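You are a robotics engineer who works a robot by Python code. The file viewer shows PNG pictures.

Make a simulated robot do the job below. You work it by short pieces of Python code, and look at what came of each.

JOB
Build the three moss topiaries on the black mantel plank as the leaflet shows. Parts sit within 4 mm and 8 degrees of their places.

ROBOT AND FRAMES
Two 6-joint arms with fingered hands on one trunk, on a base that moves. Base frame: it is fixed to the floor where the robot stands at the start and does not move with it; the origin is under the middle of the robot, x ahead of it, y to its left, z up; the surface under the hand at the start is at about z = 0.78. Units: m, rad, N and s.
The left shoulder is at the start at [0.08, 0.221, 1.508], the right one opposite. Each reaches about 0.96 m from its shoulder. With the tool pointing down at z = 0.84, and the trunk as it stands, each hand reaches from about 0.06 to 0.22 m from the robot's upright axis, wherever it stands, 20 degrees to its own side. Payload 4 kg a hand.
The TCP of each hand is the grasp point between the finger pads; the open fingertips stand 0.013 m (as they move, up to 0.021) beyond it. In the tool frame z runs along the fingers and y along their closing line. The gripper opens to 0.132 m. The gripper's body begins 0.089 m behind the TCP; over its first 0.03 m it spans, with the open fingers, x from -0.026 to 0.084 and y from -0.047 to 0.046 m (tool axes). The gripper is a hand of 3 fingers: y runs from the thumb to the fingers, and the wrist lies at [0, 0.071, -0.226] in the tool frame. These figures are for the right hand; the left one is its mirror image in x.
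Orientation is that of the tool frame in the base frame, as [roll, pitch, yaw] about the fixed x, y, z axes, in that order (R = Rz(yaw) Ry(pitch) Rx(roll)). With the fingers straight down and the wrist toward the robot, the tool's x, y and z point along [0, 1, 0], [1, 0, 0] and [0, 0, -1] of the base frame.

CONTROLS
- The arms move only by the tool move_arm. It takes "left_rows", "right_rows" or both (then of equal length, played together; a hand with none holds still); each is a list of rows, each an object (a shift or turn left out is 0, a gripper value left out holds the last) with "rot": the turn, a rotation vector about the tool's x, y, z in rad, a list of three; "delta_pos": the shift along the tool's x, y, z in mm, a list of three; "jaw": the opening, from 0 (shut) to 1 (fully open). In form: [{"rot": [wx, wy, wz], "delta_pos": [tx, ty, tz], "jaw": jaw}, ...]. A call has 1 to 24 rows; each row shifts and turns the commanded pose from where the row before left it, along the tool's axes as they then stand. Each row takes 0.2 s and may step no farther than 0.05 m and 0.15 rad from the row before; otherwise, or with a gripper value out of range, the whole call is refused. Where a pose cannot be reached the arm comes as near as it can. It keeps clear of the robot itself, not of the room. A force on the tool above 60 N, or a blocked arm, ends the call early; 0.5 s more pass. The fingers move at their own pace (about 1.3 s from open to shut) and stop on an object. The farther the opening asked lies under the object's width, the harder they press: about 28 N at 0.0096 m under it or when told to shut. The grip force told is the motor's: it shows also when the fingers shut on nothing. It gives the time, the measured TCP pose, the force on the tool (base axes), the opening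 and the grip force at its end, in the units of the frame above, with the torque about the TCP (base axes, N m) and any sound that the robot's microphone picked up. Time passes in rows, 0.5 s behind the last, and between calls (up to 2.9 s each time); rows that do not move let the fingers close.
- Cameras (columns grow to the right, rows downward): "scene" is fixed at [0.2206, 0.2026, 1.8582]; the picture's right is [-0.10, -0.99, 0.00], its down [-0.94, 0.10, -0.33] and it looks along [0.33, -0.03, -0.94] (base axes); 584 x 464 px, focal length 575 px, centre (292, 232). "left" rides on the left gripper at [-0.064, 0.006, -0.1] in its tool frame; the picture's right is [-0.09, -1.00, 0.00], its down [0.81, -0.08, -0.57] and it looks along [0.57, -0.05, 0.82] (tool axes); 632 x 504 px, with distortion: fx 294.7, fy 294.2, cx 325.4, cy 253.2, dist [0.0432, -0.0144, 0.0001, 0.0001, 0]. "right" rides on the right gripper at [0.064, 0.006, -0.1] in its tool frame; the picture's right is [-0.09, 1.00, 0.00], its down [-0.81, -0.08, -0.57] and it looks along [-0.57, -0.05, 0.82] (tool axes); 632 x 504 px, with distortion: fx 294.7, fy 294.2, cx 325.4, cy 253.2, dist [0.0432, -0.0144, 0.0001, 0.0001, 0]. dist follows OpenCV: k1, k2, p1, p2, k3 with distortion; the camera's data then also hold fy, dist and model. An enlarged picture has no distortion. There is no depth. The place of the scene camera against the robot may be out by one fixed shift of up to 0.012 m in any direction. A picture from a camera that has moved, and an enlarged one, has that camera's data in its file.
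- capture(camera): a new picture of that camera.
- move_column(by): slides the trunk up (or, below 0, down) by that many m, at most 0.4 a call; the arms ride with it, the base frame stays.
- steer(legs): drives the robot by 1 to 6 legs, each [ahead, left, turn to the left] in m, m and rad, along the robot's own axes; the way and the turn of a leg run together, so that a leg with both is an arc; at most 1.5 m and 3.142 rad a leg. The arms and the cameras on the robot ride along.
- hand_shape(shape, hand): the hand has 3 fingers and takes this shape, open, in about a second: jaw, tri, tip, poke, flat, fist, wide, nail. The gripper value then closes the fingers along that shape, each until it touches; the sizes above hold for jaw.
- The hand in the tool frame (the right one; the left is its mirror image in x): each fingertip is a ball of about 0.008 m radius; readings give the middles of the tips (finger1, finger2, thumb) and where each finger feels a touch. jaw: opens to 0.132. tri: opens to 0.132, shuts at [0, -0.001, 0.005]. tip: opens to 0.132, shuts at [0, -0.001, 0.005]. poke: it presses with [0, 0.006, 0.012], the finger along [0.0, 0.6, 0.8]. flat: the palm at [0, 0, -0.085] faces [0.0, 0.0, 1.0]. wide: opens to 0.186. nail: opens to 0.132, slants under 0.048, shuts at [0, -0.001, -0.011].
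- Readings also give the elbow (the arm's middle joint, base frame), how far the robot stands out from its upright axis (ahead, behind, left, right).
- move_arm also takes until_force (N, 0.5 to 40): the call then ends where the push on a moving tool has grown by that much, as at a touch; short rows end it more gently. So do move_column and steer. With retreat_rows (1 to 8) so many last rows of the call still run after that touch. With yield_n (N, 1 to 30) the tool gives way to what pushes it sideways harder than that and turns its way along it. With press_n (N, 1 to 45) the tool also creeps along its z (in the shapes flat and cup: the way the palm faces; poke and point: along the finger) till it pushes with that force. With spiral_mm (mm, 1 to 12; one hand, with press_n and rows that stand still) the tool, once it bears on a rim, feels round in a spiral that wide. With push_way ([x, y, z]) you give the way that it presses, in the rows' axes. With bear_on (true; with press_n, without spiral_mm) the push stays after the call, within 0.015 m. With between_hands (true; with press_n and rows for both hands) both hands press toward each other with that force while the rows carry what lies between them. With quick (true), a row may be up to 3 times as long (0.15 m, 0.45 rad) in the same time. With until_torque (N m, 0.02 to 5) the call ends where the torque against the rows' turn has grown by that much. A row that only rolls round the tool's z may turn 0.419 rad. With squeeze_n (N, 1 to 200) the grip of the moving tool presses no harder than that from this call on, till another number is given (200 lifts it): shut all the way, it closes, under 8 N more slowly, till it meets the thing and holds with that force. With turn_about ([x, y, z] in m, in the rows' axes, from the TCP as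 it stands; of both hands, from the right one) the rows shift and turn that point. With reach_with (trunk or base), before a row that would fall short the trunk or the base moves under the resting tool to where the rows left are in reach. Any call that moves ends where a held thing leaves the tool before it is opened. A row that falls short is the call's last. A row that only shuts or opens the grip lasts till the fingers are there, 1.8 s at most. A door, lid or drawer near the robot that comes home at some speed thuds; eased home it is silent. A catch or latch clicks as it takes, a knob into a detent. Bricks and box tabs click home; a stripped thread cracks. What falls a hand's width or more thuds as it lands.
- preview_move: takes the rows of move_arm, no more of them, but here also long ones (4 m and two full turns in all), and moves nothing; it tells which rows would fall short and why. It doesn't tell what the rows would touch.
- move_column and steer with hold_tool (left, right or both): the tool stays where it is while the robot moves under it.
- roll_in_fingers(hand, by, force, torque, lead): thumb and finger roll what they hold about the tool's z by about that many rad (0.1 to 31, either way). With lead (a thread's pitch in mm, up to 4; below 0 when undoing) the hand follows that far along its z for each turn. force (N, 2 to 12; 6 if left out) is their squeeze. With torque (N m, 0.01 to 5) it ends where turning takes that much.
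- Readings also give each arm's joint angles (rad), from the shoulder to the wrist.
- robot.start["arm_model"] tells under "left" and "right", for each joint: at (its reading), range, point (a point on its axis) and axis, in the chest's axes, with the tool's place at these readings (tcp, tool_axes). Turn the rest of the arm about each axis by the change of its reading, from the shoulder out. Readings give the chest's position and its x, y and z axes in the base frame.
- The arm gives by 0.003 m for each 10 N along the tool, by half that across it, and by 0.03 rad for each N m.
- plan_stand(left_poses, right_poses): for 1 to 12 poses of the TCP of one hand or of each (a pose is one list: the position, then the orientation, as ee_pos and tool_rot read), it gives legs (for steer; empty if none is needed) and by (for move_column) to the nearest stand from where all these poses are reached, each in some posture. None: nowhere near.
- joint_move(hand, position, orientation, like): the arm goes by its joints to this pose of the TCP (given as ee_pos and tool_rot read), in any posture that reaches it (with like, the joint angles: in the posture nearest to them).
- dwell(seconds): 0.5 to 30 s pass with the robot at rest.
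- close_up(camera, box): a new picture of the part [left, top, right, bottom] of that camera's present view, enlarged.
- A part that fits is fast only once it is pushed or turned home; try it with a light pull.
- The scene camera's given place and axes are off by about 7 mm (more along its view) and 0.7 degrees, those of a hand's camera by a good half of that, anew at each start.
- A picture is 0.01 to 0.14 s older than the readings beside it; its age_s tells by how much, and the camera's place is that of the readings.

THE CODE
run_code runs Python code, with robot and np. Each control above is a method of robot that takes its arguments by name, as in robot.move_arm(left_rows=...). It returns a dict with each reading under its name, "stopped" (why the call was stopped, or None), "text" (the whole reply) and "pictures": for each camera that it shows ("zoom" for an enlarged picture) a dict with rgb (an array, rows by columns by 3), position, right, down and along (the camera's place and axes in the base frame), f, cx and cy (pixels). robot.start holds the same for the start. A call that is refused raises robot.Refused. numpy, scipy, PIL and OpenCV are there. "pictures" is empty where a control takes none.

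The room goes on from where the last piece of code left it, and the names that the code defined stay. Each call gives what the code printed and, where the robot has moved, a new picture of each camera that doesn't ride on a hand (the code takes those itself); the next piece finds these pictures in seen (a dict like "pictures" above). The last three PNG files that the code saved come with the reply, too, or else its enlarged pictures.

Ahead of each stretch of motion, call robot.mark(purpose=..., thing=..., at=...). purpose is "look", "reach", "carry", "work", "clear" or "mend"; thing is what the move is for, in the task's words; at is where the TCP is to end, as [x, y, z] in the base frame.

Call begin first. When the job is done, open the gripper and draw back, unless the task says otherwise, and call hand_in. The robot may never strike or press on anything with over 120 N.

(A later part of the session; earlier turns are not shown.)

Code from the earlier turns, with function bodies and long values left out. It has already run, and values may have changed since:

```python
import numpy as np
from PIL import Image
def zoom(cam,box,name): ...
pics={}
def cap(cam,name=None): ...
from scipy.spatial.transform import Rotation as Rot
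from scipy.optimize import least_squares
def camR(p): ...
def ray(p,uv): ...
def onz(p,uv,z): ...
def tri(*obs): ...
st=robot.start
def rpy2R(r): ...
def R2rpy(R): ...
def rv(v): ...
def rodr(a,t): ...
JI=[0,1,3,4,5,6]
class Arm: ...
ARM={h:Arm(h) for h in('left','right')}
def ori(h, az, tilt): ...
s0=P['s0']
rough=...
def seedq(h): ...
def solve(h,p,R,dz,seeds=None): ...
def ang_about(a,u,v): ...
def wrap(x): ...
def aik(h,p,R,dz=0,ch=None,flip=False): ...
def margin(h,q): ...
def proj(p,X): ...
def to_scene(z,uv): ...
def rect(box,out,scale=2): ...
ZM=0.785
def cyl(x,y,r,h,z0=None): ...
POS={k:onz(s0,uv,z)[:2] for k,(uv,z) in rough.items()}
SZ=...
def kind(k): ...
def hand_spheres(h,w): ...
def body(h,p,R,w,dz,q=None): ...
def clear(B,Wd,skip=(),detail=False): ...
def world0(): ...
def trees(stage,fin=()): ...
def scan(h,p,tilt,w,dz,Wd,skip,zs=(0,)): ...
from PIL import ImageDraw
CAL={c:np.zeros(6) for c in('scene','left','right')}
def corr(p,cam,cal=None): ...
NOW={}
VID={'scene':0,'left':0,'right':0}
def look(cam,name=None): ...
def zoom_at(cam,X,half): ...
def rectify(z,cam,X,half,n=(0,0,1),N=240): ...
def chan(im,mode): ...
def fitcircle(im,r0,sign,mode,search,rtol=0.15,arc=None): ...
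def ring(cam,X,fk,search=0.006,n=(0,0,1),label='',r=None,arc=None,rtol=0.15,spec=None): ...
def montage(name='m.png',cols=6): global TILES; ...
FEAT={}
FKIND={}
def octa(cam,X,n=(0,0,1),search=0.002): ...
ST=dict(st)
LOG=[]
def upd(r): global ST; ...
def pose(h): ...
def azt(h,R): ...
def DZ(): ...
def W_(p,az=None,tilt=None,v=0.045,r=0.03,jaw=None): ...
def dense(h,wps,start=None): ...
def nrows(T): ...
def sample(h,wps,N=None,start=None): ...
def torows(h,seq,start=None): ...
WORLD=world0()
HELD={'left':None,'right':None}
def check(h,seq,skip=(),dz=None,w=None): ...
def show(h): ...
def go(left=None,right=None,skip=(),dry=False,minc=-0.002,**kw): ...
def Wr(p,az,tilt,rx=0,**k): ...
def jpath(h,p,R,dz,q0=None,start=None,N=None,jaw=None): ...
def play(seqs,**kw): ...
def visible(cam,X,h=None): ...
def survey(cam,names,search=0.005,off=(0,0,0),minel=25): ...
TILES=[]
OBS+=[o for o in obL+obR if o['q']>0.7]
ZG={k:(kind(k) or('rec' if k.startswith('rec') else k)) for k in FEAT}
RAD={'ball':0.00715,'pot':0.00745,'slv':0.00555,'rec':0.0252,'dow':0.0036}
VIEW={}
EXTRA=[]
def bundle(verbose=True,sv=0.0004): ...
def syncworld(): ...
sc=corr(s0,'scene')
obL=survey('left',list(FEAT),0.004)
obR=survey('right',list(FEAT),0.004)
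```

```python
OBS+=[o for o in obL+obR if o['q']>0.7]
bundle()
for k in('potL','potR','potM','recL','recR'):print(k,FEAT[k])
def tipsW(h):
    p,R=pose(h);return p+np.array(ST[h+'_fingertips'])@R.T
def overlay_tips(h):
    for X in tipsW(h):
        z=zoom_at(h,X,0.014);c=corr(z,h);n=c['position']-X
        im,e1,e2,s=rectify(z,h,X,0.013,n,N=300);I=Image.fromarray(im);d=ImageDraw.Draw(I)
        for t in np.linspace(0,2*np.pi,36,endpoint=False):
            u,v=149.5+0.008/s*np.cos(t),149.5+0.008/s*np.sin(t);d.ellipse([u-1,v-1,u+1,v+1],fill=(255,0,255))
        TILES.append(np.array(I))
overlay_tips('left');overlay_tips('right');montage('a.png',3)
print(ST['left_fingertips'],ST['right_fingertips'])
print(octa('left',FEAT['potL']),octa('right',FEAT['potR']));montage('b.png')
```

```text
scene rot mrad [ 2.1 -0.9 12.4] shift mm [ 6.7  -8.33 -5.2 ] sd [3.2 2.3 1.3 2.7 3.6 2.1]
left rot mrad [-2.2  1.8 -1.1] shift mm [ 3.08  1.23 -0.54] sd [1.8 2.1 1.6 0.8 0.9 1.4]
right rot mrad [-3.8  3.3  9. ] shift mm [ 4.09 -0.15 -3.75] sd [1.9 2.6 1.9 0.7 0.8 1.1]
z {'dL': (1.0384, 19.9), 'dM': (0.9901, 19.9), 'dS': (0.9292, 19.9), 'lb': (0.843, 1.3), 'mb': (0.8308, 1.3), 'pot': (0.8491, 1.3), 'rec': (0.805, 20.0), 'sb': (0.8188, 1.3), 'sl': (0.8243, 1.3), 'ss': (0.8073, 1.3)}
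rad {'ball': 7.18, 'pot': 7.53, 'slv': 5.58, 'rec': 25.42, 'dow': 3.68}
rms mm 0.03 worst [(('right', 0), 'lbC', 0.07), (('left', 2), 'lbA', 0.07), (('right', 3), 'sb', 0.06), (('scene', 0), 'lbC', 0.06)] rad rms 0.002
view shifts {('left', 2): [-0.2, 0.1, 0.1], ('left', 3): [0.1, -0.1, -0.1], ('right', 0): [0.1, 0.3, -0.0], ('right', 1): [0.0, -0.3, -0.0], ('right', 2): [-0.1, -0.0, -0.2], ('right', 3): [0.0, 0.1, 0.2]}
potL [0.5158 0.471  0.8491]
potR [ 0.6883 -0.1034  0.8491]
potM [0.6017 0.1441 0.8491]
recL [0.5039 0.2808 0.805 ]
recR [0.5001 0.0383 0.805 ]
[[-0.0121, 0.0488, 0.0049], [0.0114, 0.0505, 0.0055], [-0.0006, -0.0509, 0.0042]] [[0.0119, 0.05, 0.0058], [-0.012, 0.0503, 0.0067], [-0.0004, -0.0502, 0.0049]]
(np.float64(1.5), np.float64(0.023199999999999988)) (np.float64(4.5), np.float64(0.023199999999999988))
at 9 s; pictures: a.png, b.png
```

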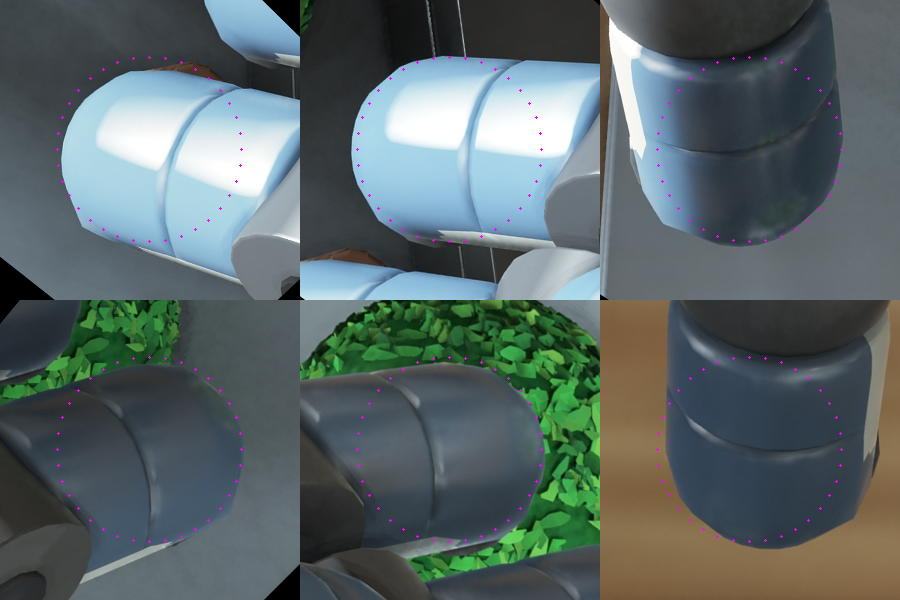

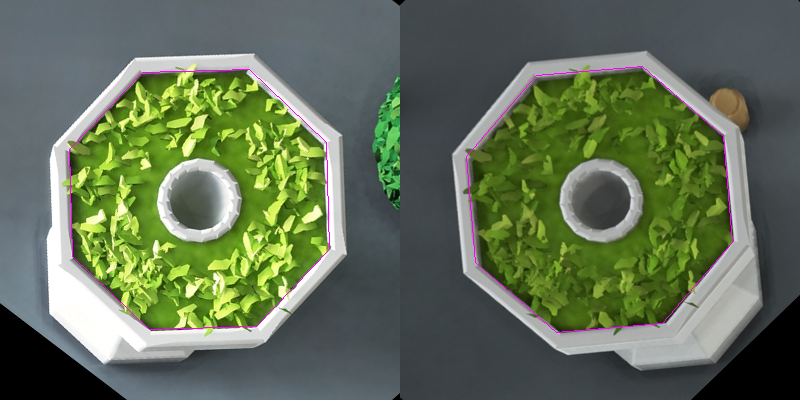

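```python
robot.mark(purpose='reach',thing='outer two pots',at=[*FEAT['potL'][:2],0.850])
go(left=[W_([*FEAT['potL'][:2],0.850],136.5,0,v=0.02)],right=[W_([*FEAT['potR'][:2],0.850],229.5,0,v=0.02)],skip=('potL','potR'))
look('left','l1');look('right','r1')
obL=survey('left',['potL','mbB','lbA'],0.004);obR=survey('right',['potR','sb'],0.004);montage('a.png')
for h,ob in(('left',obL),('right',obR)):
    p,R=pose(h);print(h,'pot in tool mm',R.T@(ob[0]['C']-p)*1000)
```

```text
left: 5 rows, joint margin (0.24, 0), max dq 0.05, clearance (0.0372, 'mbA', 0, 4), other arm 0.312
  right: 5 rows, joint margin (0.77, 4), max dq 0.07, clearance (0.0335, 'lbB', 1, 4), other arm 0.312
  left p [0.5166 0.4723 0.8498] az 136.7 tilt -0.3 side -0.0 F [-0.5, 0.9, -0.3] w 0.0846 gf 0.1 dz -0.050
    err mm [ 0.8194  1.2953 -0.2   ] rot [0.0039 0.0032 0.0032]
  right p [ 0.6891 -0.1015  0.8518] az 229.6 tilt -0.1 side -0.0 F [-0.2, -0.6, -0.3] w 0.0865 gf 0.0 dz -0.050
    err mm [0.7574 1.8588 1.8   ] rot [-0.0018  0.001   0.0017]
  left potL [0.5163 0.4702 0.8491] d [ 0.4875 -0.8159] r 7.61 q 0.77
  left mbB [0.667  0.447  0.8308] d [ 1.6955 -0.8971] r 7.25 q 0.98
  right potR [ 0.6906 -0.102   0.8491] d [2.2109 1.3643] r 7.70 q 0.76
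  right sb [0.7479 0.1177 0.8188] d [2.8289 3.4902] r 7.24 q 0.51
left pot in tool mm [1.2103 1.7642 0.6913]
right pot in tool mm [-0.571  -1.4262  2.6978]
at 10 s; pictures: scene, l1.png, r1.png, a.png
```

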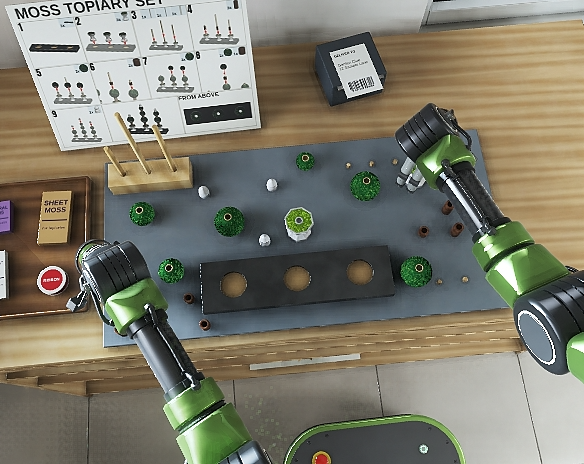

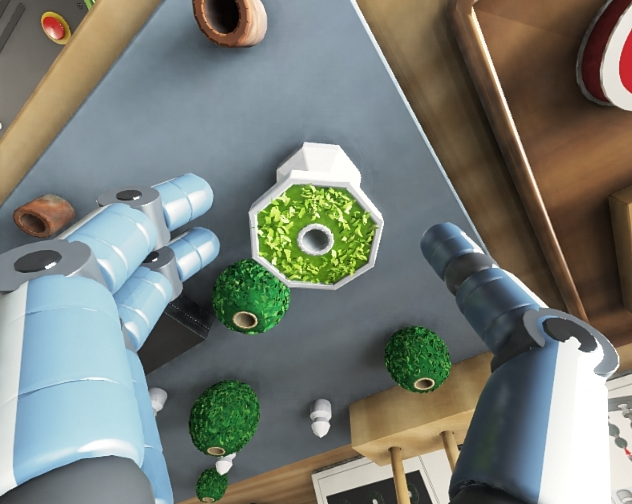

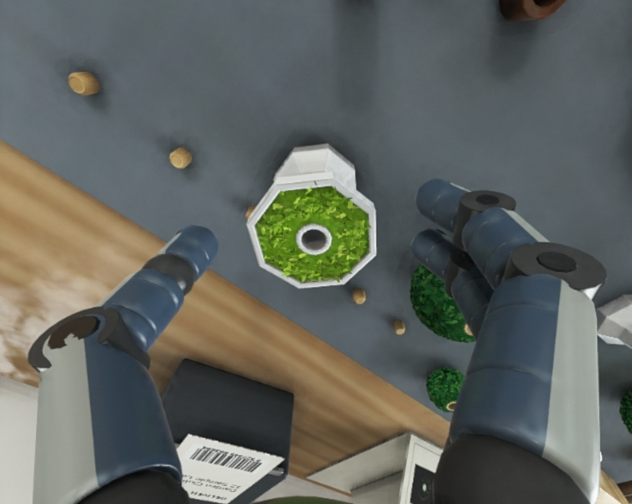

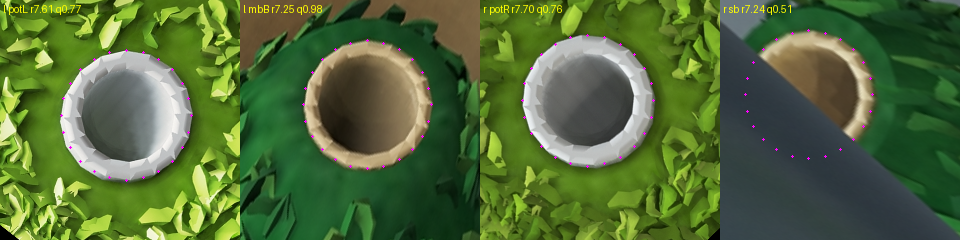

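```python
r=robot.capture(camera='right');print(r.keys());print(r['text'][:1500])
for h in('left','right'):
    for nm,s_ in(('start',(pics[h[0]+'0'],st)),('now',(NOW[h],ST))):
        p=np.array(s_[1][h+'_ee_pos']);R=rpy2R(s_[1][h+'_tool_rot'])
        print(h,nm,R.T@(s_[0]['position']-p)*1000,Rot.from_matrix(R.T@camR(s_[0])).as_rotvec())
    for o in {o['vid']:o for o in OBS if o['cam']==h}.values():
        l=LOG[o['vid'][1]-1] if o['vid'][1]>0 else st
        p=np.array(l[h+'_ee_pos']);R=rpy2R(l[h+'_tool_rot']);print('  ',o['vid'],R.T@(o['pos']-p)*1000,Rot.from_matrix(R.T@o['R']).as_rotvec())
    for l in [st]+LOG:
        q=np.array(l[h+'_joint angles'])[JI];C=np.array(l['chest axes']).T;f=ARM[h].fk(q,np.zeros(3))
        print('   meas-fk',(np.array(l[h+'_ee_pos'])-np.array(l['chest position'])-C@f[0])*1000,l['chest position'],l['chest axes'][2])
```

```text
dict_keys(['stopped', 'text', 'taken', 'pictures'])
taken
left start [-63.1012   5.8301 -98.6094] [-0.4608  0.5058 -1.6055]
left now [-64.7978   6.9635 -99.7814] [-0.4643  0.5079 -1.6056]
   ('left', 2) [-62.2616   6.592  -98.2113] [-0.4634  0.507  -1.6056]
   ('left', 3) [-64.724    6.6097 -98.3293] [-0.4629  0.5079 -1.6085]
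   meas-fk [ 3.4231  2.5527 -2.9085] [0.0051, 0.0027, 1.5079] [0.0036, 0.0021, 1.0]
   meas-fk [ 4.0949  3.3607 -3.8818] [0.0045, 0.0018, 1.4579] [0.0033, 0.0019, 1.0]
   meas-fk [ 0.8255  3.2808 -3.0301] [0.0059, 0.0018, 1.4577] [0.0031, 0.0013, 1.0]
   meas-fk [ 3.8916  2.9554 -2.6491] [0.0036, 0.001, 1.4577] [0.0028, 0.0009, 1.0]
   meas-fk [ 4.444   2.4619 -3.4072] [0.0038, 0.0011, 1.4577] [0.0029, 0.001, 1.0]
right start [ 62.505    5.6907 -99.9972] [-0.4613 -0.5066  1.6062]
right now [  64.9583    5.3762 -100.4725] [-0.4614 -0.5105  1.6061]
   ('right', 0) [ 62.505    5.6907 -99.9972] [-0.4613 -0.5066  1.6062]
   ('right', 1) [  62.9037    4.5897 -100.2063] [-0.463  -0.5064  1.6065]
   ('right', 2) [  64.3874    5.4117 -100.7129] [-0.4638 -0.5075  1.6081]
   ('right', 3) [  65.5238    6.4311 -100.1026] [-0.4609 -0.5105  1.6043]
   meas-fk [ 4.6726  1.7495 -0.6467] [0.0051, 0.0027, 1.5079] [0.0036, 0.0021, 1.0]
   meas-fk [ 4.8847  3.3037 -1.6913] [0.0045, 0.0018, 1.4579] [0.0033, 0.0019, 1.0]
   meas-fk [ 1.441   2.5221 -2.0097] [0.0059, 0.0018, 1.4577] [0.0031, 0.0013, 1.0]
   meas-fk [ 3.7782  1.3648 -2.6004] [0.0036, 0.001, 1.4577] [0.0028, 0.0009, 1.0]
   meas-fk [ 3.9512  2.0783 -1.1212] [0.0038, 0.0011, 1.4577] [0.0029, 0.001, 1.0]
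at 10 s; pictures: none, as the robot has not moved
```

```python
OBS+=[o for o in obL+obR if o['q']>0.7]
bundle(sv=0.001)
for k in('potL','potR','potM','recL','recR'):print(k,FEAT[k])
a=cap('right');print(a['position'],NOW['right']['position'],a['along'],NOW['right']['along'])
print({v:np.round(VIEW[v][:3]*1000,1).tolist() for v in VIEW})
for h in('left','right'):
    X=np.array([l[h+'_ee_pos'] for l in LOG]);print(X)
```

```text
scene rot mrad [ 1.7 -2.  10.7] shift mm [ 8.08 -8.58 -2.8 ] sd [3.3 2.3 1.9 2.8 3.7 3. ]
left rot mrad [-2.3  2.6 -2.5] shift mm [2.05 0.5  0.25] sd [1.8 2.2 2.  1.2 1.3 1.9]
right rot mrad [-3.5  3.2  7. ] shift mm [ 4.39 -0.9  -2.77] sd [2.1 2.8 2.3 0.8 1.1 1.6]
z {'dL': (1.0385, 19.9), 'dM': (0.9903, 19.9), 'dS': (0.929, 19.9), 'lb': (0.8426, 1.8), 'mb': (0.8304, 1.8), 'pot': (0.8487, 1.8), 'rec': (0.805, 20.0), 'sb': (0.8182, 1.8), 'sl': (0.8239, 1.8), 'ss': (0.807, 1.8)}
rad {'ball': 7.16, 'pot': 7.52, 'slv': 5.57, 'rec': 25.37, 'dow': 3.67}
rms mm 0.03 worst [(('left', 2), 'lbA', 0.07), (('scene', 0), 'lbC', 0.06), (('left', 2), 'potL', 0.06), (('scene', 0), 'lbB', 0.06)] rad rms 0.002
view shifts {('left', 2): [-0.7, 0.2, 0.2], ('left', 3): [0.4, -0.5, 0.2], ('left', 4): [0.2, 0.0, -0.5], ('right', 0): [0.2, 0.6, -0.0], ('right', 1): [0.2, -0.4, 0.0], ('right', 2): [-0.0, -0.2, 0.0], ('right', 3): [0.5, 0.6, 0.9], ('right', 4): [-0.8, -0.2, -0.9]}
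potL [0.5153 0.4701 0.8487]
potR [ 0.6885 -0.1029  0.8487]
potM [0.6016 0.144  0.8487]
recL [0.5036 0.2801 0.805 ]
recR [0.5004 0.0382 0.805 ]
[ 0.643  -0.1473  0.9524] [ 0.643  -0.1473  0.9524] [ 0.413   0.3987 -0.8188] [ 0.413   0.3987 -0.8188]
{('left', 2): [-0.1, 0.2, 1.0], ('right', 0): [0.2, -0.3, -0.1], ('right', 1): [-0.3, -0.1, -0.0], ('right', 2): [-0.3, 0.1, 0.4], ('left', 3): [-0.1, -0.3, -0.8], ('right', 3): [0.6, -0.3, -0.5], ('left', 4): [0.0, 0.1, -0.1], ('right', 4): [-0.1, 0.2, 0.0]}
[[0.4501 0.7724 1.0924]
 [0.5314 0.5563 0.9484]
 [0.5169 0.47   0.9112]
 [0.5166 0.4723 0.8498]]
[[ 0.6788 -0.0734  0.9951]
 [ 0.7039 -0.0381  0.9396]
 [ 0.6883 -0.1049  0.9097]
 [ 0.6891 -0.1015  0.8518]]
at 10 s; pictures: none, as the robot has not moved
```

```python
MT={'right':(np.array([0.064,0.006,-0.1]),rv([-0.4625,-0.5078,1.6063])),'left':(np.array([-0.064,0.006,-0.1]),rv([-0.4625,0.5078,-1.6063]))}
def rawpose(h): return np.array(ST[h+'_ee_pos']),rpy2R(ST[h+'_tool_rot'])
def blend(a,b,k): return a[0]+(b[0]-a[0])*k,a[1]@rv(Rot.from_matrix(a[1].T@b[1]).as_rotvec()*k)
def tool_from_cam(h,p):
    R=camR(p)@MT[h][1].T;return np.array(p['position'])-R@MT[h][0],R
EST={h:blend(rawpose(h),tool_from_cam(h,NOW[h]),0.5) for h in MT}
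EST['right']=(EST['right'][0]+[-0.0004,-0.0004,-0.0008],EST['right'][1])
def pose(h): return EST[h][0].copy(),EST[h][1].copy()
FUSED={h:VID[h] for h in MT};GAIN={h:0.3 for h in MT}
def setpose(p,h):
    P_,R=EST[h];q=dict(p);q['position']=P_+R@MT[h][0];q['right'],q['down'],q['along']=(R@MT[h][1]).T;return q
def look(cam,name=None):
    p=cap(cam,name)
    if cam!='scene':
        if FUSED[cam]!=VID[cam]:
            g=GAIN[cam];EST[cam]=blend(EST[cam],tool_from_cam(cam,p),g/(1+g));FUSED[cam]=VID[cam]
        p=setpose(p,cam)
    NOW[cam]=p;return p
_zoom_at=zoom_at
def zoom_at(cam,X,half):
    z=_zoom_at(cam,X,half)
    if z is not None and cam!='scene':
        z=dict(z)
        for k in('position','right','down','along'):z[k]=NOW[cam][k]
    return z
def run(rows,**kw):
    r=upd(robot.move_arm(**{h+'_rows':x for h,x in rows.items()},**kw))
    for h in MT:
        p,R=EST[h];dist=0
        for row in rows.get(h,[]):
            d=np.array(row.get('delta_pos',[0,0,0]))/1000;w=np.array(row.get('rot',[0,0,0]),float);p=p+R@d;R=R@rv(w);dist+=np.linalg.norm(d)+0.15*np.linalg.norm(w)
        raw=rawpose(h);g=min(0.15+dist*1.2,0.5)
        if h in rows and(r['stopped'] or 'press_n' in kw) or np.linalg.norm(raw[0]-p)>0.005:
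            d=raw[0]-p
            if np.hypot(d[0],d[1])<0.003: p=np.r_[p[:2],raw[0][2]];g=0.3
            else: g=1
        GAIN[h]=g;INN[h]=(raw[0]-p)*1000;EST[h]=blend((p,R),raw,g)
    if r['stopped']:print('  STOPPED:',r['stopped'])
    known=('clock','left_','right_','left j','right j','trunk','robot x','stands out','chest')
    for l in r['text'].split('\n'):
        if l and not l.startswith(known):print('  >',l)
    return r
INN={}
def go(left=None,right=None,skip=(),dry=False,minc=-0.002,tail=None,**kw):
    Wp={h:w for h,w in(('left',left),('right',right)) if w}
    N=max(nrows(dense(h,w)[1]) for h,w in Wp.items())
    seqs={h:sample(h,w,N) for h,w in Wp.items()};rows={h:torows(h,s)+(tail or []) for h,s in seqs.items()};N+=len(tail or [])
    cs=[check(h,s,skip) for h,s in seqs.items()]
    if dry or min(c[0] for c in cs)<0.03:
        t=robot.preview_move(**{h+'_rows':r[:24] for h,r in rows.items()})['text'];print('  preview:',t[:400])
        if dry:return
        assert 'every row is in reach' in t
    assert min(c[1] for c in cs)>minc and min(c[2] for c in cs)>0.005,'too close'
    n=int(np.ceil(N/np.ceil(N/24)))
    for i in range(0,N,n):
        r=run({h:x[i:i+n] for h,x in rows.items()},**kw)
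        if r['stopped']:break
    for h in Wp: show(h);print('    innov mm',np.round(INN[h],1))
    return r
def intool(h,X):
    p,R=pose(h);return R.T@(np.array(X)-p)*1000
for h,k in(('left','potL'),('right','potR')):
    look(h);o=ring(h,FEAT[k],'pot',0.003);print(h,o['C'],o['r'],intool(h,o['C']));show(h)
TILES=[]
```

```text
left [0.5159 0.4699 0.8487] 0.00754379404026996 [1.4675 1.6269 1.0179]
  left p [0.516  0.4721 0.8497] az 136.7 tilt -0.2 side -0.0 F [-0.5, 0.9, -0.3] w 0.0846 gf 0.1 dz -0.050
right [ 0.6889 -0.1024  0.8487] 0.007562020698889051 [-0.1746 -0.0486  2.5674]
  right p [ 0.6888 -0.1025  0.8513] az 229.6 tilt -0.1 side -0.1 F [-0.2, -0.6, -0.3] w 0.0865 gf 0.0 dz -0.050
at 10 s; pictures: 133_zoom.png, 135_zoom.png
```

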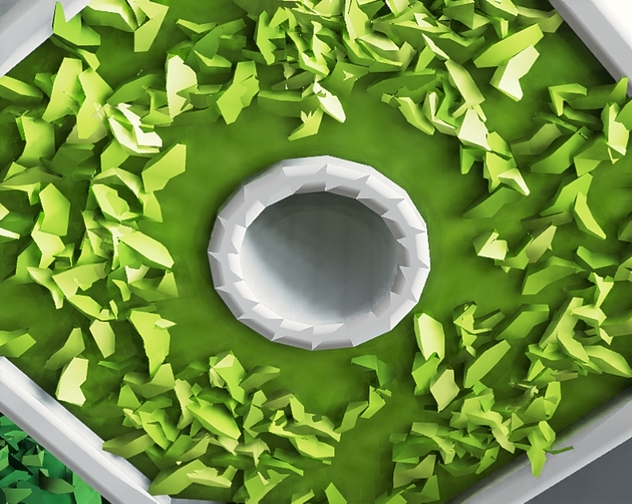

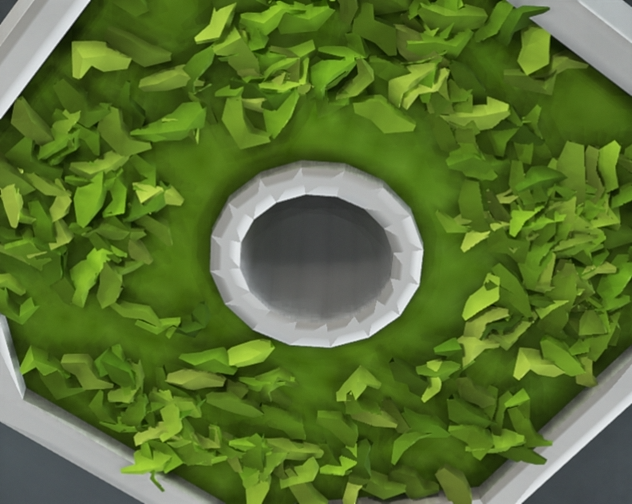

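```python
robot.mark(purpose='reach',thing='outer two pots',at=list(FEAT['potL']))
r=run({'left':[{'delta_pos':[1.3,1.8,0],'jaw':0.5},{'jaw':0}],'right':[{'delta_pos':[0,0,1.2],'jaw':0.5},{'jaw':0}]},squeeze_n=10)
for h,k in(('left','potL'),('right','potR')):
    show(h);print(ST[h+'_fingertips'],[ (a,b) for a,b in ST.items() if 'touch' in a and a.startswith(h)])
    look(h,h[0]+'1');o=ring(h,FEAT[k],'pot',0.003);print(h,o['C'],o['r'],intool(h,o['C']),octa(h,o['C']));TILES=[]
print(r['text'])
```

```text
left p [0.5158 0.47   0.8498] az 136.6 tilt -0.3 side -0.0 F [0.1, 0.3, 0.7] w 0.0497 gf 10.0 dz -0.050
[[-0.0116, 0.0332, 0.0051], [0.0123, 0.0333, 0.0048], [0.0001, -0.0324, 0.0036]] [('left_touch', [[-0.0103, 0.0273, 0.0053], [0.0103, 0.0269, 0.0056], [0.0, -0.0271, 0.0038]])]
left [0.5154 0.4684 0.8487] 0.00761338045007391 [0.823  1.2241 1.0372] (np.float64(2.0), np.float64(0.023399999999999987))
  right p [ 0.6888 -0.1025  0.8499] az 229.6 tilt -0.1 side -0.1 F [0.2, -0.4, 0.1] w 0.0502 gf 9.8 dz -0.050
[[0.0115, 0.0319, 0.0046], [-0.0118, 0.0328, 0.0051], [-0.0006, -0.0344, 0.003]] [('right_touch', [[0.0109, 0.0268, 0.0047], [-0.0098, 0.0272, 0.0048], [-0.0015, -0.0268, 0.0041]])]
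right [ 0.6887 -0.1014  0.8487] 0.007585570437406538 [-0.6929  0.94    1.159 ] (np.float64(5.999999999999972), np.float64(0.023199999999999988))
clock: 12.3
left_ee_pos: [0.5166, 0.4702, 0.8504]
left_tool_rot: [-3.141, 0.007, -0.758]
left_ft_force: [0.1, 0.3, 0.7]
left_torque: [0.02, 0.01, -0.01]
left_grip_width: 0.0497
left_grip_force: 10.0
left_shape: jaw
left_fingertips: [[-0.0116, 0.0332, 0.0051], [0.0123, 0.0333, 0.0048], [0.0001, -0.0324, 0.0036]]
left_touch: [[-0.0103, 0.0273, 0.0053], [0.0103, 0.0269, 0.0056], [0.0, -0.0271, 0.0038]]
left_joint angles: [0.469, 0.136, 0.0, 1.503, -0.267, -0.986, -2.726]
left_elbow: [0.1569, 0.261, 1.0903]
right_ee_pos: [0.6893, -0.1021, 0.8491]
right_tool_rot: [3.142, 0.0, -2.276]
right_ft_force: [0.2, -0.4, 0.1]
right_torque: [0.01, 0.0, 0.01]
right_grip_width: 0.0502
right_grip_force: 9.8
right_shape: jaw
right_fingertips: [[0.0115, 0.0319, 0.0046], [-0.0118, 0.0328, 0.0051], [-0.0006, -0.0344, 0.003]]
right_touch: [[0.0109, 0.0268, 0.0047], [-0.0098, 0.0272, 0.0048], [-0.0015, -0.0268, 0.0041]]
right_joint angles: [-0.29, 0.606, 0.0, 0.796, -0.661, -1.073, -1.92]
right_elbow: [0.3117, -0.1498, 1.172]
left joints allow a turn about the tool's z of: [0.175, -2.094]
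right joints allow a turn about the tool's z of: [0.524, -0.698]
trunk travel left (down, up): [-0.711, 0.129]
robot x, y, heading: [-0.0037, 0.0004, 0.002]
stands out: [0.75, 0.29, 0.533, 0.309]
chest position: [0.0038, 0.001, 1.4577]
chest axes: [[1.0, 0.0, -0.0029], [0.0, 1.0, -0.0009], [0.0029, 0.0009, 1.0]]
at 12 s; pictures: scene, l1.png, r1.png
```

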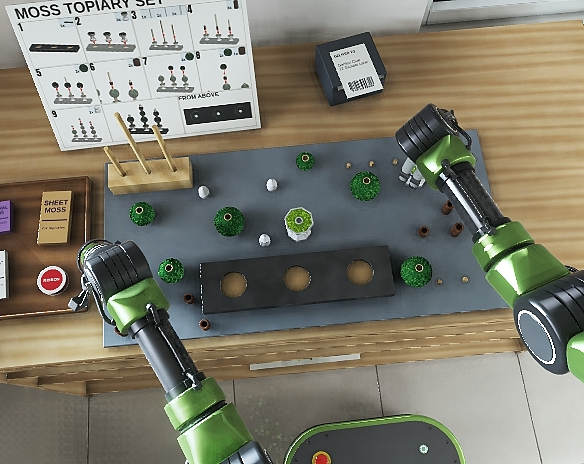

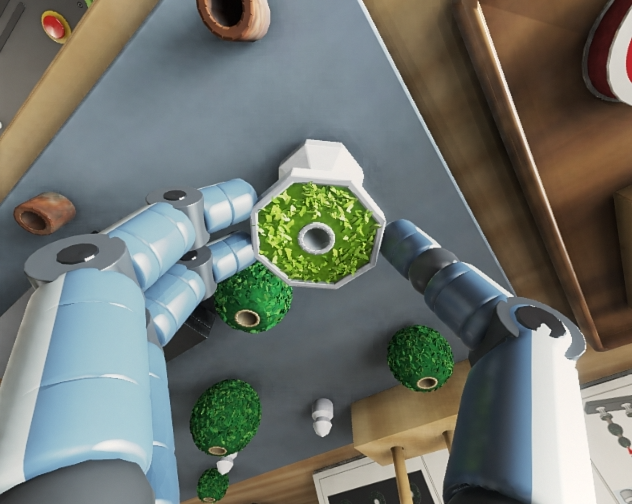

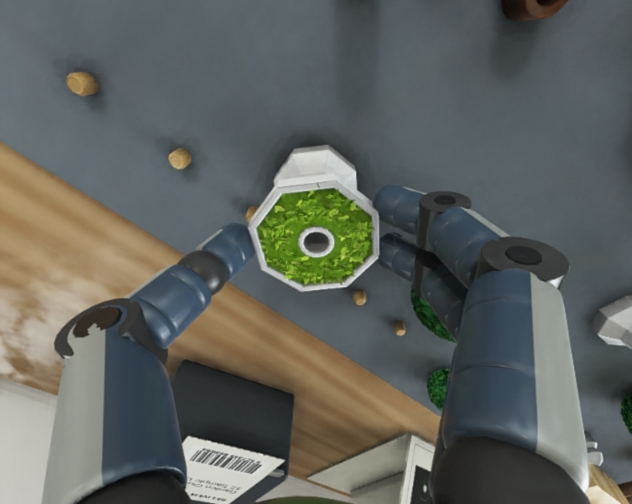

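```python
def take(h,k,sph):
    WORLD.pop(k,None);HELD[h]=np.array(sph,float)
    for o in OBS:
        if o['name']==k:o['name']=k+'_0'
    if k in FEAT: FEAT[k+'_0']=FEAT.pop(k);FKIND[k+'_0']=FKIND[k];ZG[k+'_0']=ZG[k]
POTS=[(0,0,0.018,0.027),(0,0,0.038,0.025)]
take('left','potL',POTS);take('right','potR',POTS)
robot.mark(purpose='carry',thing='outer two pots',at=[*FEAT['recL'][:2],0.905])
pl,pr=pose('left')[0],pose('right')[0]
go(left=[W_(pl+[0,0,0.075],r=0.045,v=0.03),W_([0.503,0.33,0.93],116,0),W_([*FEAT['recL'][:2],0.905],111.3,0)],
   right=[W_(pr+[0,0,0.075],r=0.045,v=0.03),W_([0.54,0.01,0.93],242,0),W_([*FEAT['recR'][:2],0.905],245.3,0)])
look('left','l1');look('right','r1')
```

```text
left: 9 rows, joint margin (0.12, 5), max dq 0.09, clearance (0.0334, 'mbA', 49, 0), other arm 0.260
  right: 9 rows, joint margin (0.54, 6), max dq 0.16, clearance (0.036, 'plank', 49, 8), other arm 0.205
  left p [0.5027 0.2797 0.9052] az 111.3 tilt 0.1 side -0.0 F [-1.2, -0.8, -0.2] w 0.0497 gf 10.4 dz -0.050
    innov mm [-1.9 -0.9  0.4]
  right p [0.5004 0.0389 0.9056] az 245.4 tilt 0.2 side 0.0 F [0.7, -0.5, -1.0] w 0.0502 gf 10.0 dz -0.050
    innov mm [0.  1.3 1.2]
at 15 s; pictures: scene, l1.png, r1.png
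```

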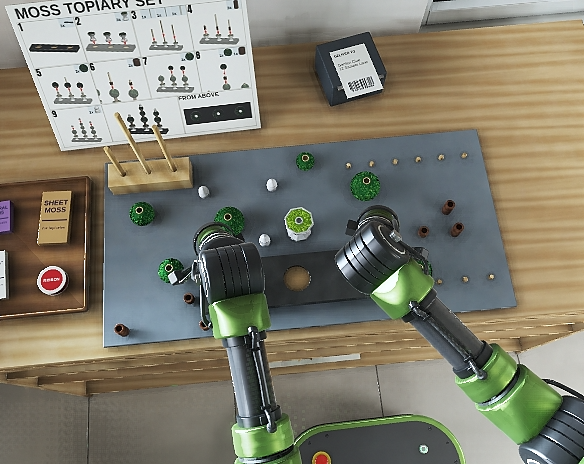

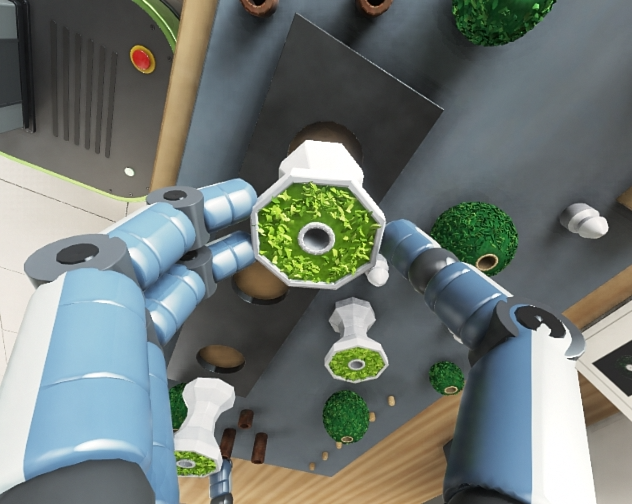

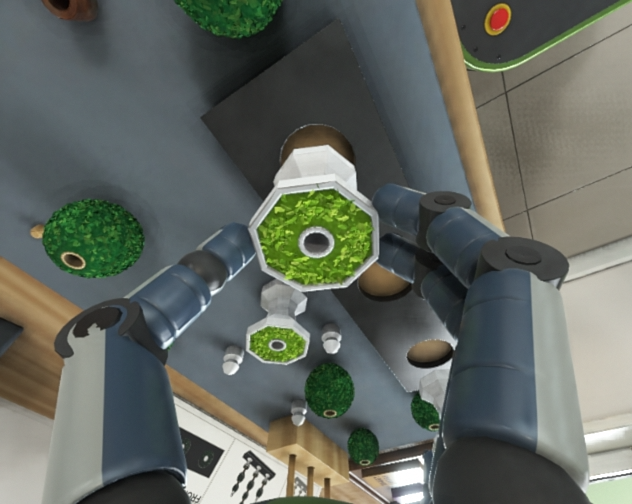

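```python
obL=survey('left',['lbA','potM','sb','lbB'],0.003,minel=20);obR=survey('right',['lbB','potM','lbA','sb'],0.003,minel=20)
def arcdir(cam,X):
    d=NOW[cam]['position']-X;return np.arctan2(-d[0],-d[1])
rc=[]
for h,k in(('left','recL'),('right','recR')):
    o=ring(h,FEAT[k],'rec',0.004,label=k,rtol=0.01,r=RAD['rec'],arc=(arcdir(h,FEAT[k]),1.35));print(h,k,o['C'],o['r'],o['q']);rc.append(o)
o=ring('left',FEAT['recR'],'rec',0.004,label='recR',rtol=0.01,r=RAD['rec']);print(o['C'],o['r'],o['q']);rc.append(o)
o=ring('right',FEAT['recL'],'rec',0.004,label='recL',rtol=0.01,r=RAD['rec']);print(o['C'],o['r'],o['q']);rc.append(o)
montage('a.png')
def draw(z,cam,lines,name=None,scale=1):
    I=Image.fromarray(z['rgb']).resize((int(z['rgb'].shape[1]*scale),int(z['rgb'].shape[0]*scale)),Image.BICUBIC);d=ImageDraw.Draw(I);c=corr(z,cam)
    for L,col in lines:
        for u,v in proj(c,L)*scale-0.5: d.ellipse([u-1,v-1,u+1,v+1],fill=col)
    if name:I.save(name)
    return np.array(I)
def circ(C,r,n=32,ax=(0,0,1),a0=0):
    ax=np.array(ax,float);e1=np.array([1.,0,0]);e1-=ax*(ax@e1);e1/=np.linalg.norm(e1);e2=np.cross(ax,e1)
    t=a0+np.linspace(0,2*np.pi,n,endpoint=False);return np.array(C)+r*(np.cos(t)[:,None]*e1+np.sin(t)[:,None]*e2)
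MG,CY,YE=(255,0,255),(0,255,255),(255,255,0)
X=FEAT['potM'];ims=[]
for cam in('left','right'):
    z=zoom_at(cam,X-[0,0,0.03],0.04);a0=np.radians(4.8+22.5)
    ims.append(draw(z,cam,[(circ(X,0.0278,8,a0=a0),MG),(circ(X-[0,0,0.062],0.024,8,a0=a0),MG),(circ(X-[0,0,0.054],0.024,8,a0=a0),CY)]))
Image.fromarray(np.hstack(ims)).save('b.png')
```

```text
left lbA [0.6293 0.2777 0.8426] d [2.9075 0.3436] r 7.20 q 0.89
  left potM [0.6043 0.1434 0.8487] d [ 2.7175 -0.5151] r 7.51 q 0.93
  left sb [0.748  0.1138 0.8182] d [ 3.2443 -0.5056] r 7.23 q 0.94
  left lbB [0.6732 0.0038 0.8426] d [ 2.2638 -0.1444] r 7.21 q 0.87
  right lbB [0.6717 0.004  0.8426] d [0.7539 0.0524] r 7.19 q 0.98
  right potM [0.6022 0.1439 0.8487] d [ 0.6236 -0.0406] r 7.46 q 0.90
  right lbA [0.6263 0.2762 0.8426] d [-0.061  -1.1034] r 7.11 q 0.96
  right sb [0.7479 0.1126 0.8182] d [ 3.0631 -1.7709] r 6.53 q 0.27
left recL [0.5066 0.2768 0.805 ] 0.02575529734795995 0.641025641025641
right recR [0.5008 0.041  0.805 ] 0.025649132601493003 0.8947368421052632
[0.5005 0.0422 0.805 ] 0.0248705574632003 0.3333333333333333
[0.504  0.2865 0.805 ] 0.02553940765191954 0.4111111111111111
at 15 s; pictures: a.png, b.png
```

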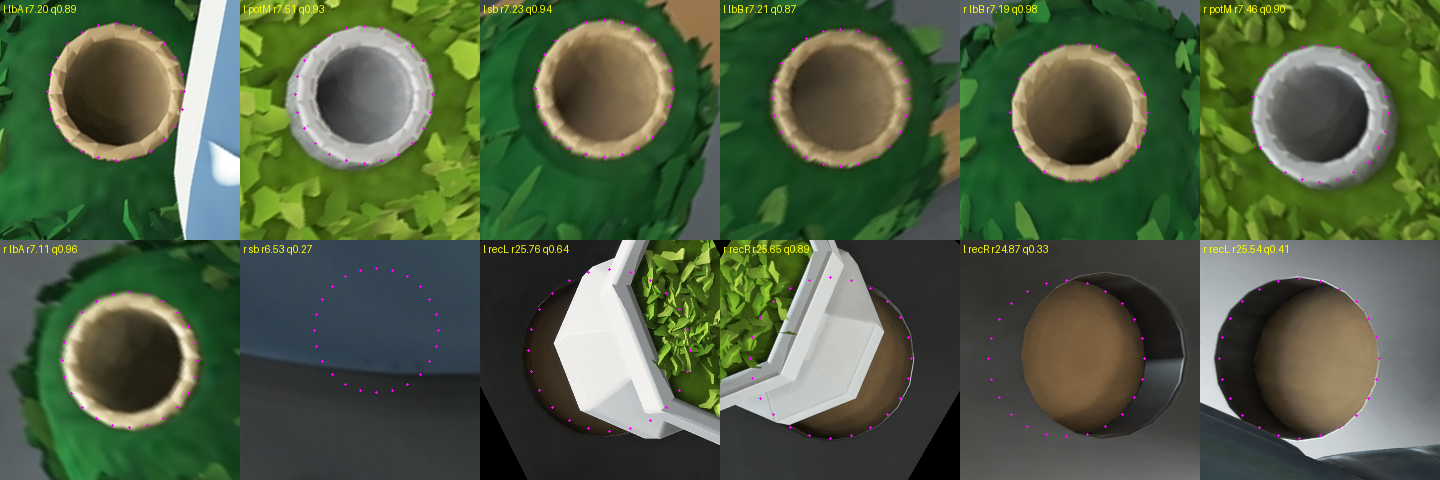

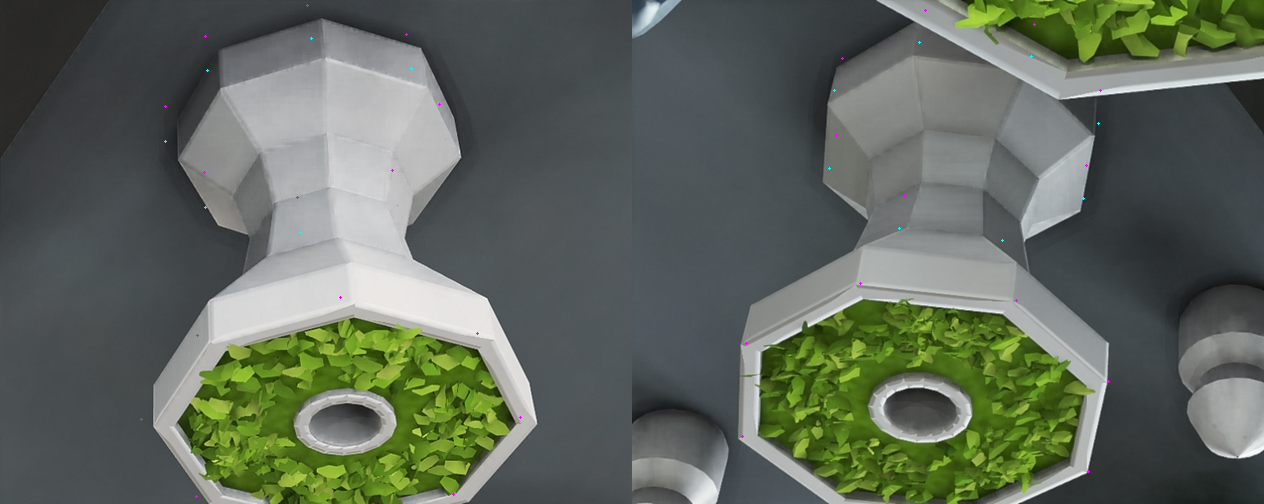

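```python
OBS+=[o for o in obL+obR if o['q']>0.7]+rc[:2]
bundle(sv=0.0007)
def relocate(h):
    v=(h,VID[h])
    if v in VIEW:
        d=VIEW.pop(v);c=EST[h][0]+EST[h][1]@MT[h][0];Rd=rv(d[:3])
        EST[h]=(c+d[3:]+Rd@(EST[h][0]-c),Rd@EST[h][1]);NOW[h]=setpose(NOW[h],h)
        VIEW[v]=d;
relocate('left');relocate('right')
rc=[]
for h,k,arc in(('left','recL',1),('right','recR',1),('left','recR',0),('right','recL',0)):
    o=ring(h,FEAT[k],'rec',0.002,label=k,rtol=0.005,r=RAD['rec'],arc=(arcdir(h,FEAT[k]),1.35) if arc else None);print(h,k,o['C'],FEAT[k],o['r'],o['q']);rc.append(o)
montage('a.png')
X=FEAT['potM'];ims=[]
for cam in('left','right'):
    z=zoom_at(cam,X-[0,0,0.03],0.04);a0=np.radians(4.8+22.5)
    ims.append(draw(z,cam,[(circ(X,0.0278,8,a0=a0),MG),(circ(X-[0,0,0.060],0.0236,8,a0=a0),MG),(circ(X-[0,0,0.051],0.0236,8,a0=a0),CY)]))
Image.fromarray(np.hstack(ims)).save('b.png')
```

```text
scene rot mrad [ 3.6 -2.  10.9] shift mm [ 8.46 -7.12 -1.43] sd [2.8 2.  1.3 2.3 3.2 2.2]
left rot mrad [-2.3  3.6 -3.1] shift mm [0.86 1.16 0.44] sd [1.3 1.7 1.4 0.8 1.  1.4]
right rot mrad [-4.3  3.8  8.4] shift mm [ 4.33 -0.7  -3.04] sd [1.7 2.  1.6 0.5 0.9 1.3]
z {'dL': (1.0386, 19.9), 'dM': (0.9904, 19.9), 'dS': (0.9288, 19.9), 'lb': (0.8431, 1.5), 'mb': (0.831, 1.5), 'pot': (0.8496, 1.5), 'rec': (0.8127, 1.7), 'sb': (0.8191, 1.5), 'sl': (0.8248, 1.5), 'ss': (0.8077, 1.5)}
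rad {'ball': 7.16, 'pot': 7.49, 'slv': 5.56, 'rec': 25.01, 'dow': 3.67}
rms mm 0.14 worst [(('left', 6), 'recL', 0.7), (('scene', 0), 'recL', 0.68), (('left', 2), 'potL_0', 0.13), (('left', 6), 'lbA', 0.11)] rad rms 0.003
view shifts {('left', 2): [-0.9, -0.1, 0.2], ('left', 3): [1.0, -0.3, 0.3], ('left', 4): [0.9, 0.2, -0.2], ('left', 6): [-1.2, 0.0, -0.2], ('right', 0): [0.1, 0.6, -0.1], ('right', 1): [0.1, -0.3, -0.0], ('right', 2): [0.2, -0.3, -0.0], ('right', 3): [0.7, 0.6, 0.6], ('right', 4): [-0.7, -0.2, -0.7], ('right', 6): [-0.3, -0.2, 0.2]}
left recL [0.5017 0.2806 0.8127] [0.5029 0.2785 0.8127] 0.024351749654353272 0.9230769230769231
right recR [0.4993 0.0392 0.8127] [0.4992 0.0391 0.8127] 0.024856203017632948 0.8421052631578948
left recR [0.499  0.0413 0.8127] [0.4992 0.0391 0.8127] 0.025029396664588102 0.7444444444444445
right recL [0.5026 0.2779 0.8127] [0.5029 0.2785 0.8127] 0.025022649805990435 0.811111111111111
at 15 s; pictures: a.png, b.png
```

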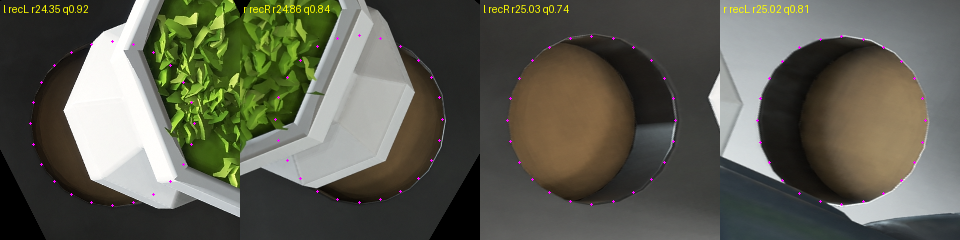

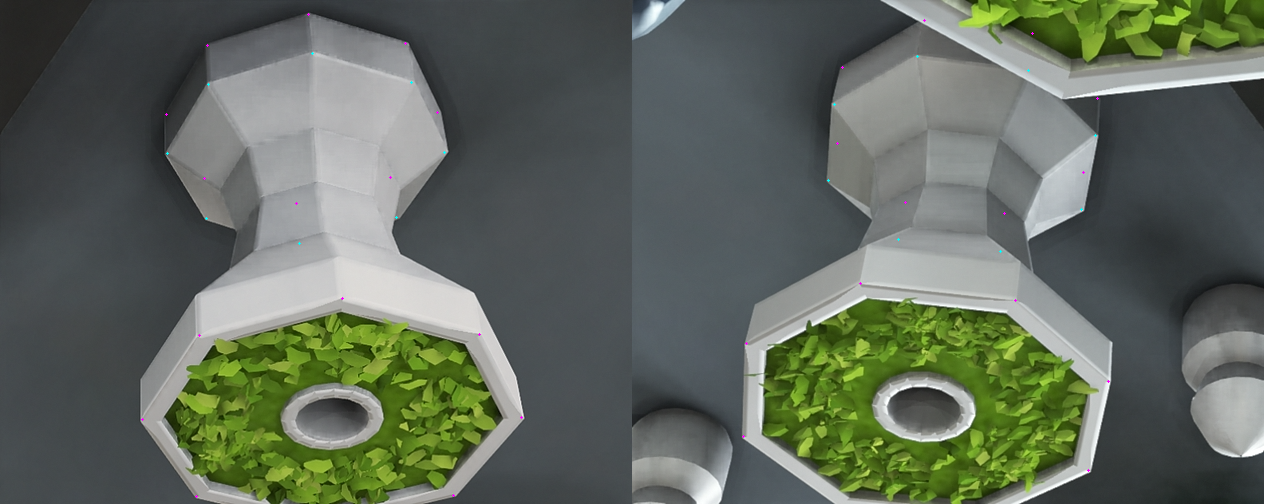

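```python
def relocate(h):
    v=(h,VID[h])
    if v in VIEW:
        d=VIEW[v];c=EST[h][0]+EST[h][1]@MT[h][0];Rd=rv(d[:3])
        EST[h]=(c+d[3:]+Rd@(EST[h][0]-c),Rd@EST[h][1]);NOW[h]=setpose(NOW[h],h)
        VID[h]+=1;FUSED[h]=VID[h]
# the last fits were made in relocated poses: put them back on their view's own pose
OBS=[o for o in OBS if not(o['cam']!='scene' and o['name'].startswith('rec'))]
base={h:[o for o in OBS if o['vid']==(h,VID[h])][0] for h in MT}
for o in rc[1:]:
    o['pos'],o['R']=base[o['cam']]['pos'],base[o['cam']]['R'];OBS.append(o)
for h in MT:
    EST[h]=tool_from_cam(h,dict(position=base[h]['pos'],right=base[h]['R'][:,0],down=base[h]['R'][:,1],along=base[h]['R'][:,2]))
bundle(sv=0.0007);relocate('left');relocate('right')
ZM=FEAT['potM'][2]-0.060;print(ZM,FEAT['recL'],FEAT['recM'],FEAT['recR'])
PT={};ims=[]
for h,k in(('left','recL'),('right','recR')):
    p,R=pose(h);o=ring(h,p+R@[0,0,0.001],'pot',0.003);c=corr(NOW[h],h)['position'];X=c+(o['C']-c)*0.00757/o['r'];PT[h]=X
    yaw=octa(h,X)[0];print(h,'ring',X,intool(h,X),'yaw',yaw,'to recess mm',(FEAT[k]-X)*1000);a0=np.radians(yaw+22.5)
    L=[(circ(X,0.0278,8,a0=a0),MG),(circ(X-[0,0,0.060],0.0236,8,a0=a0),MG),(circ(X-[0,0,0.051],0.0236,8,a0=a0),CY),(circ(FEAT[k],0.025),YE)]
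    o_='right' if h=='left' else 'left'
    ims.append(np.hstack([draw(zoom_at(h,X-[0,0,0.045],0.033),h,L),draw(zoom_at(o_,X-[0,0,0.03],0.04),o_,L)]))
Image.fromarray(np.vstack(ims)).save('b.png');TILES=[]
```

```text
scene rot mrad [ 2.2 -1.  11.1] shift mm [ 7.17 -8.63 -1.95] sd [2.9 2.  1.3 2.3 3.2 2.2]
left rot mrad [-3.3  2.  -2.9] shift mm [1.38 0.96 0.62] sd [1.3 1.7 1.4 0.8 1.  1.4]
right rot mrad [-4.9  3.6  7.8] shift mm [ 4.39 -0.83 -3.17] sd [1.7 1.9 1.5 0.5 0.9 1.3]
z {'dL': (1.0387, 19.9), 'dM': (0.9905, 19.9), 'dS': (0.9286, 19.9), 'lb': (0.8432, 1.5), 'mb': (0.8311, 1.5), 'pot': (0.8496, 1.5), 'rec': (0.8116, 1.5), 'sb': (0.8192, 1.5), 'sl': (0.8248, 1.5), 'ss': (0.8077, 1.5)}
rad {'ball': 7.16, 'pot': 7.5, 'slv': 5.56, 'rec': 25.16, 'dow': 3.67}
rms mm 0.06 worst [(('scene', 0), 'recR', 0.26), (('right', 6), 'recR', 0.18), (('left', 6), 'recR', 0.14), (('left', 6), 'potM', 0.1)] rad rms 0.002
view shifts {('left', 2): [-0.9, -0.1, 0.2], ('left', 3): [0.9, -0.2, 0.4], ('left', 4): [0.8, 0.2, -0.1], ('left', 6): [-1.0, -0.1, -0.4], ('right', 0): [0.1, 0.6, -0.1], ('right', 1): [0.1, -0.3, 0.0], ('right', 2): [0.1, -0.2, 0.1], ('right', 3): [0.7, 0.7, 0.6], ('right', 4): [-0.6, -0.2, -0.7], ('right', 6): [-0.3, -0.2, 0.1]}
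0.7895519938946627 [0.5027 0.2793 0.8116] [0.5009 0.1591 0.8116] [0.4993 0.0392 0.8116]
left ring [0.4993 0.2786 0.9056] [ 0.1169  1.9915 -1.1842] yaw 22.5 to recess mm [  3.3344   0.6747 -93.984 ]
right ring [0.4996 0.0405 0.9049] [-1.3269  0.8775  1.1681] yaw 22.0 to recess mm [ -0.2764  -1.2968 -93.3624]
at 15 s; pictures: b.png
```

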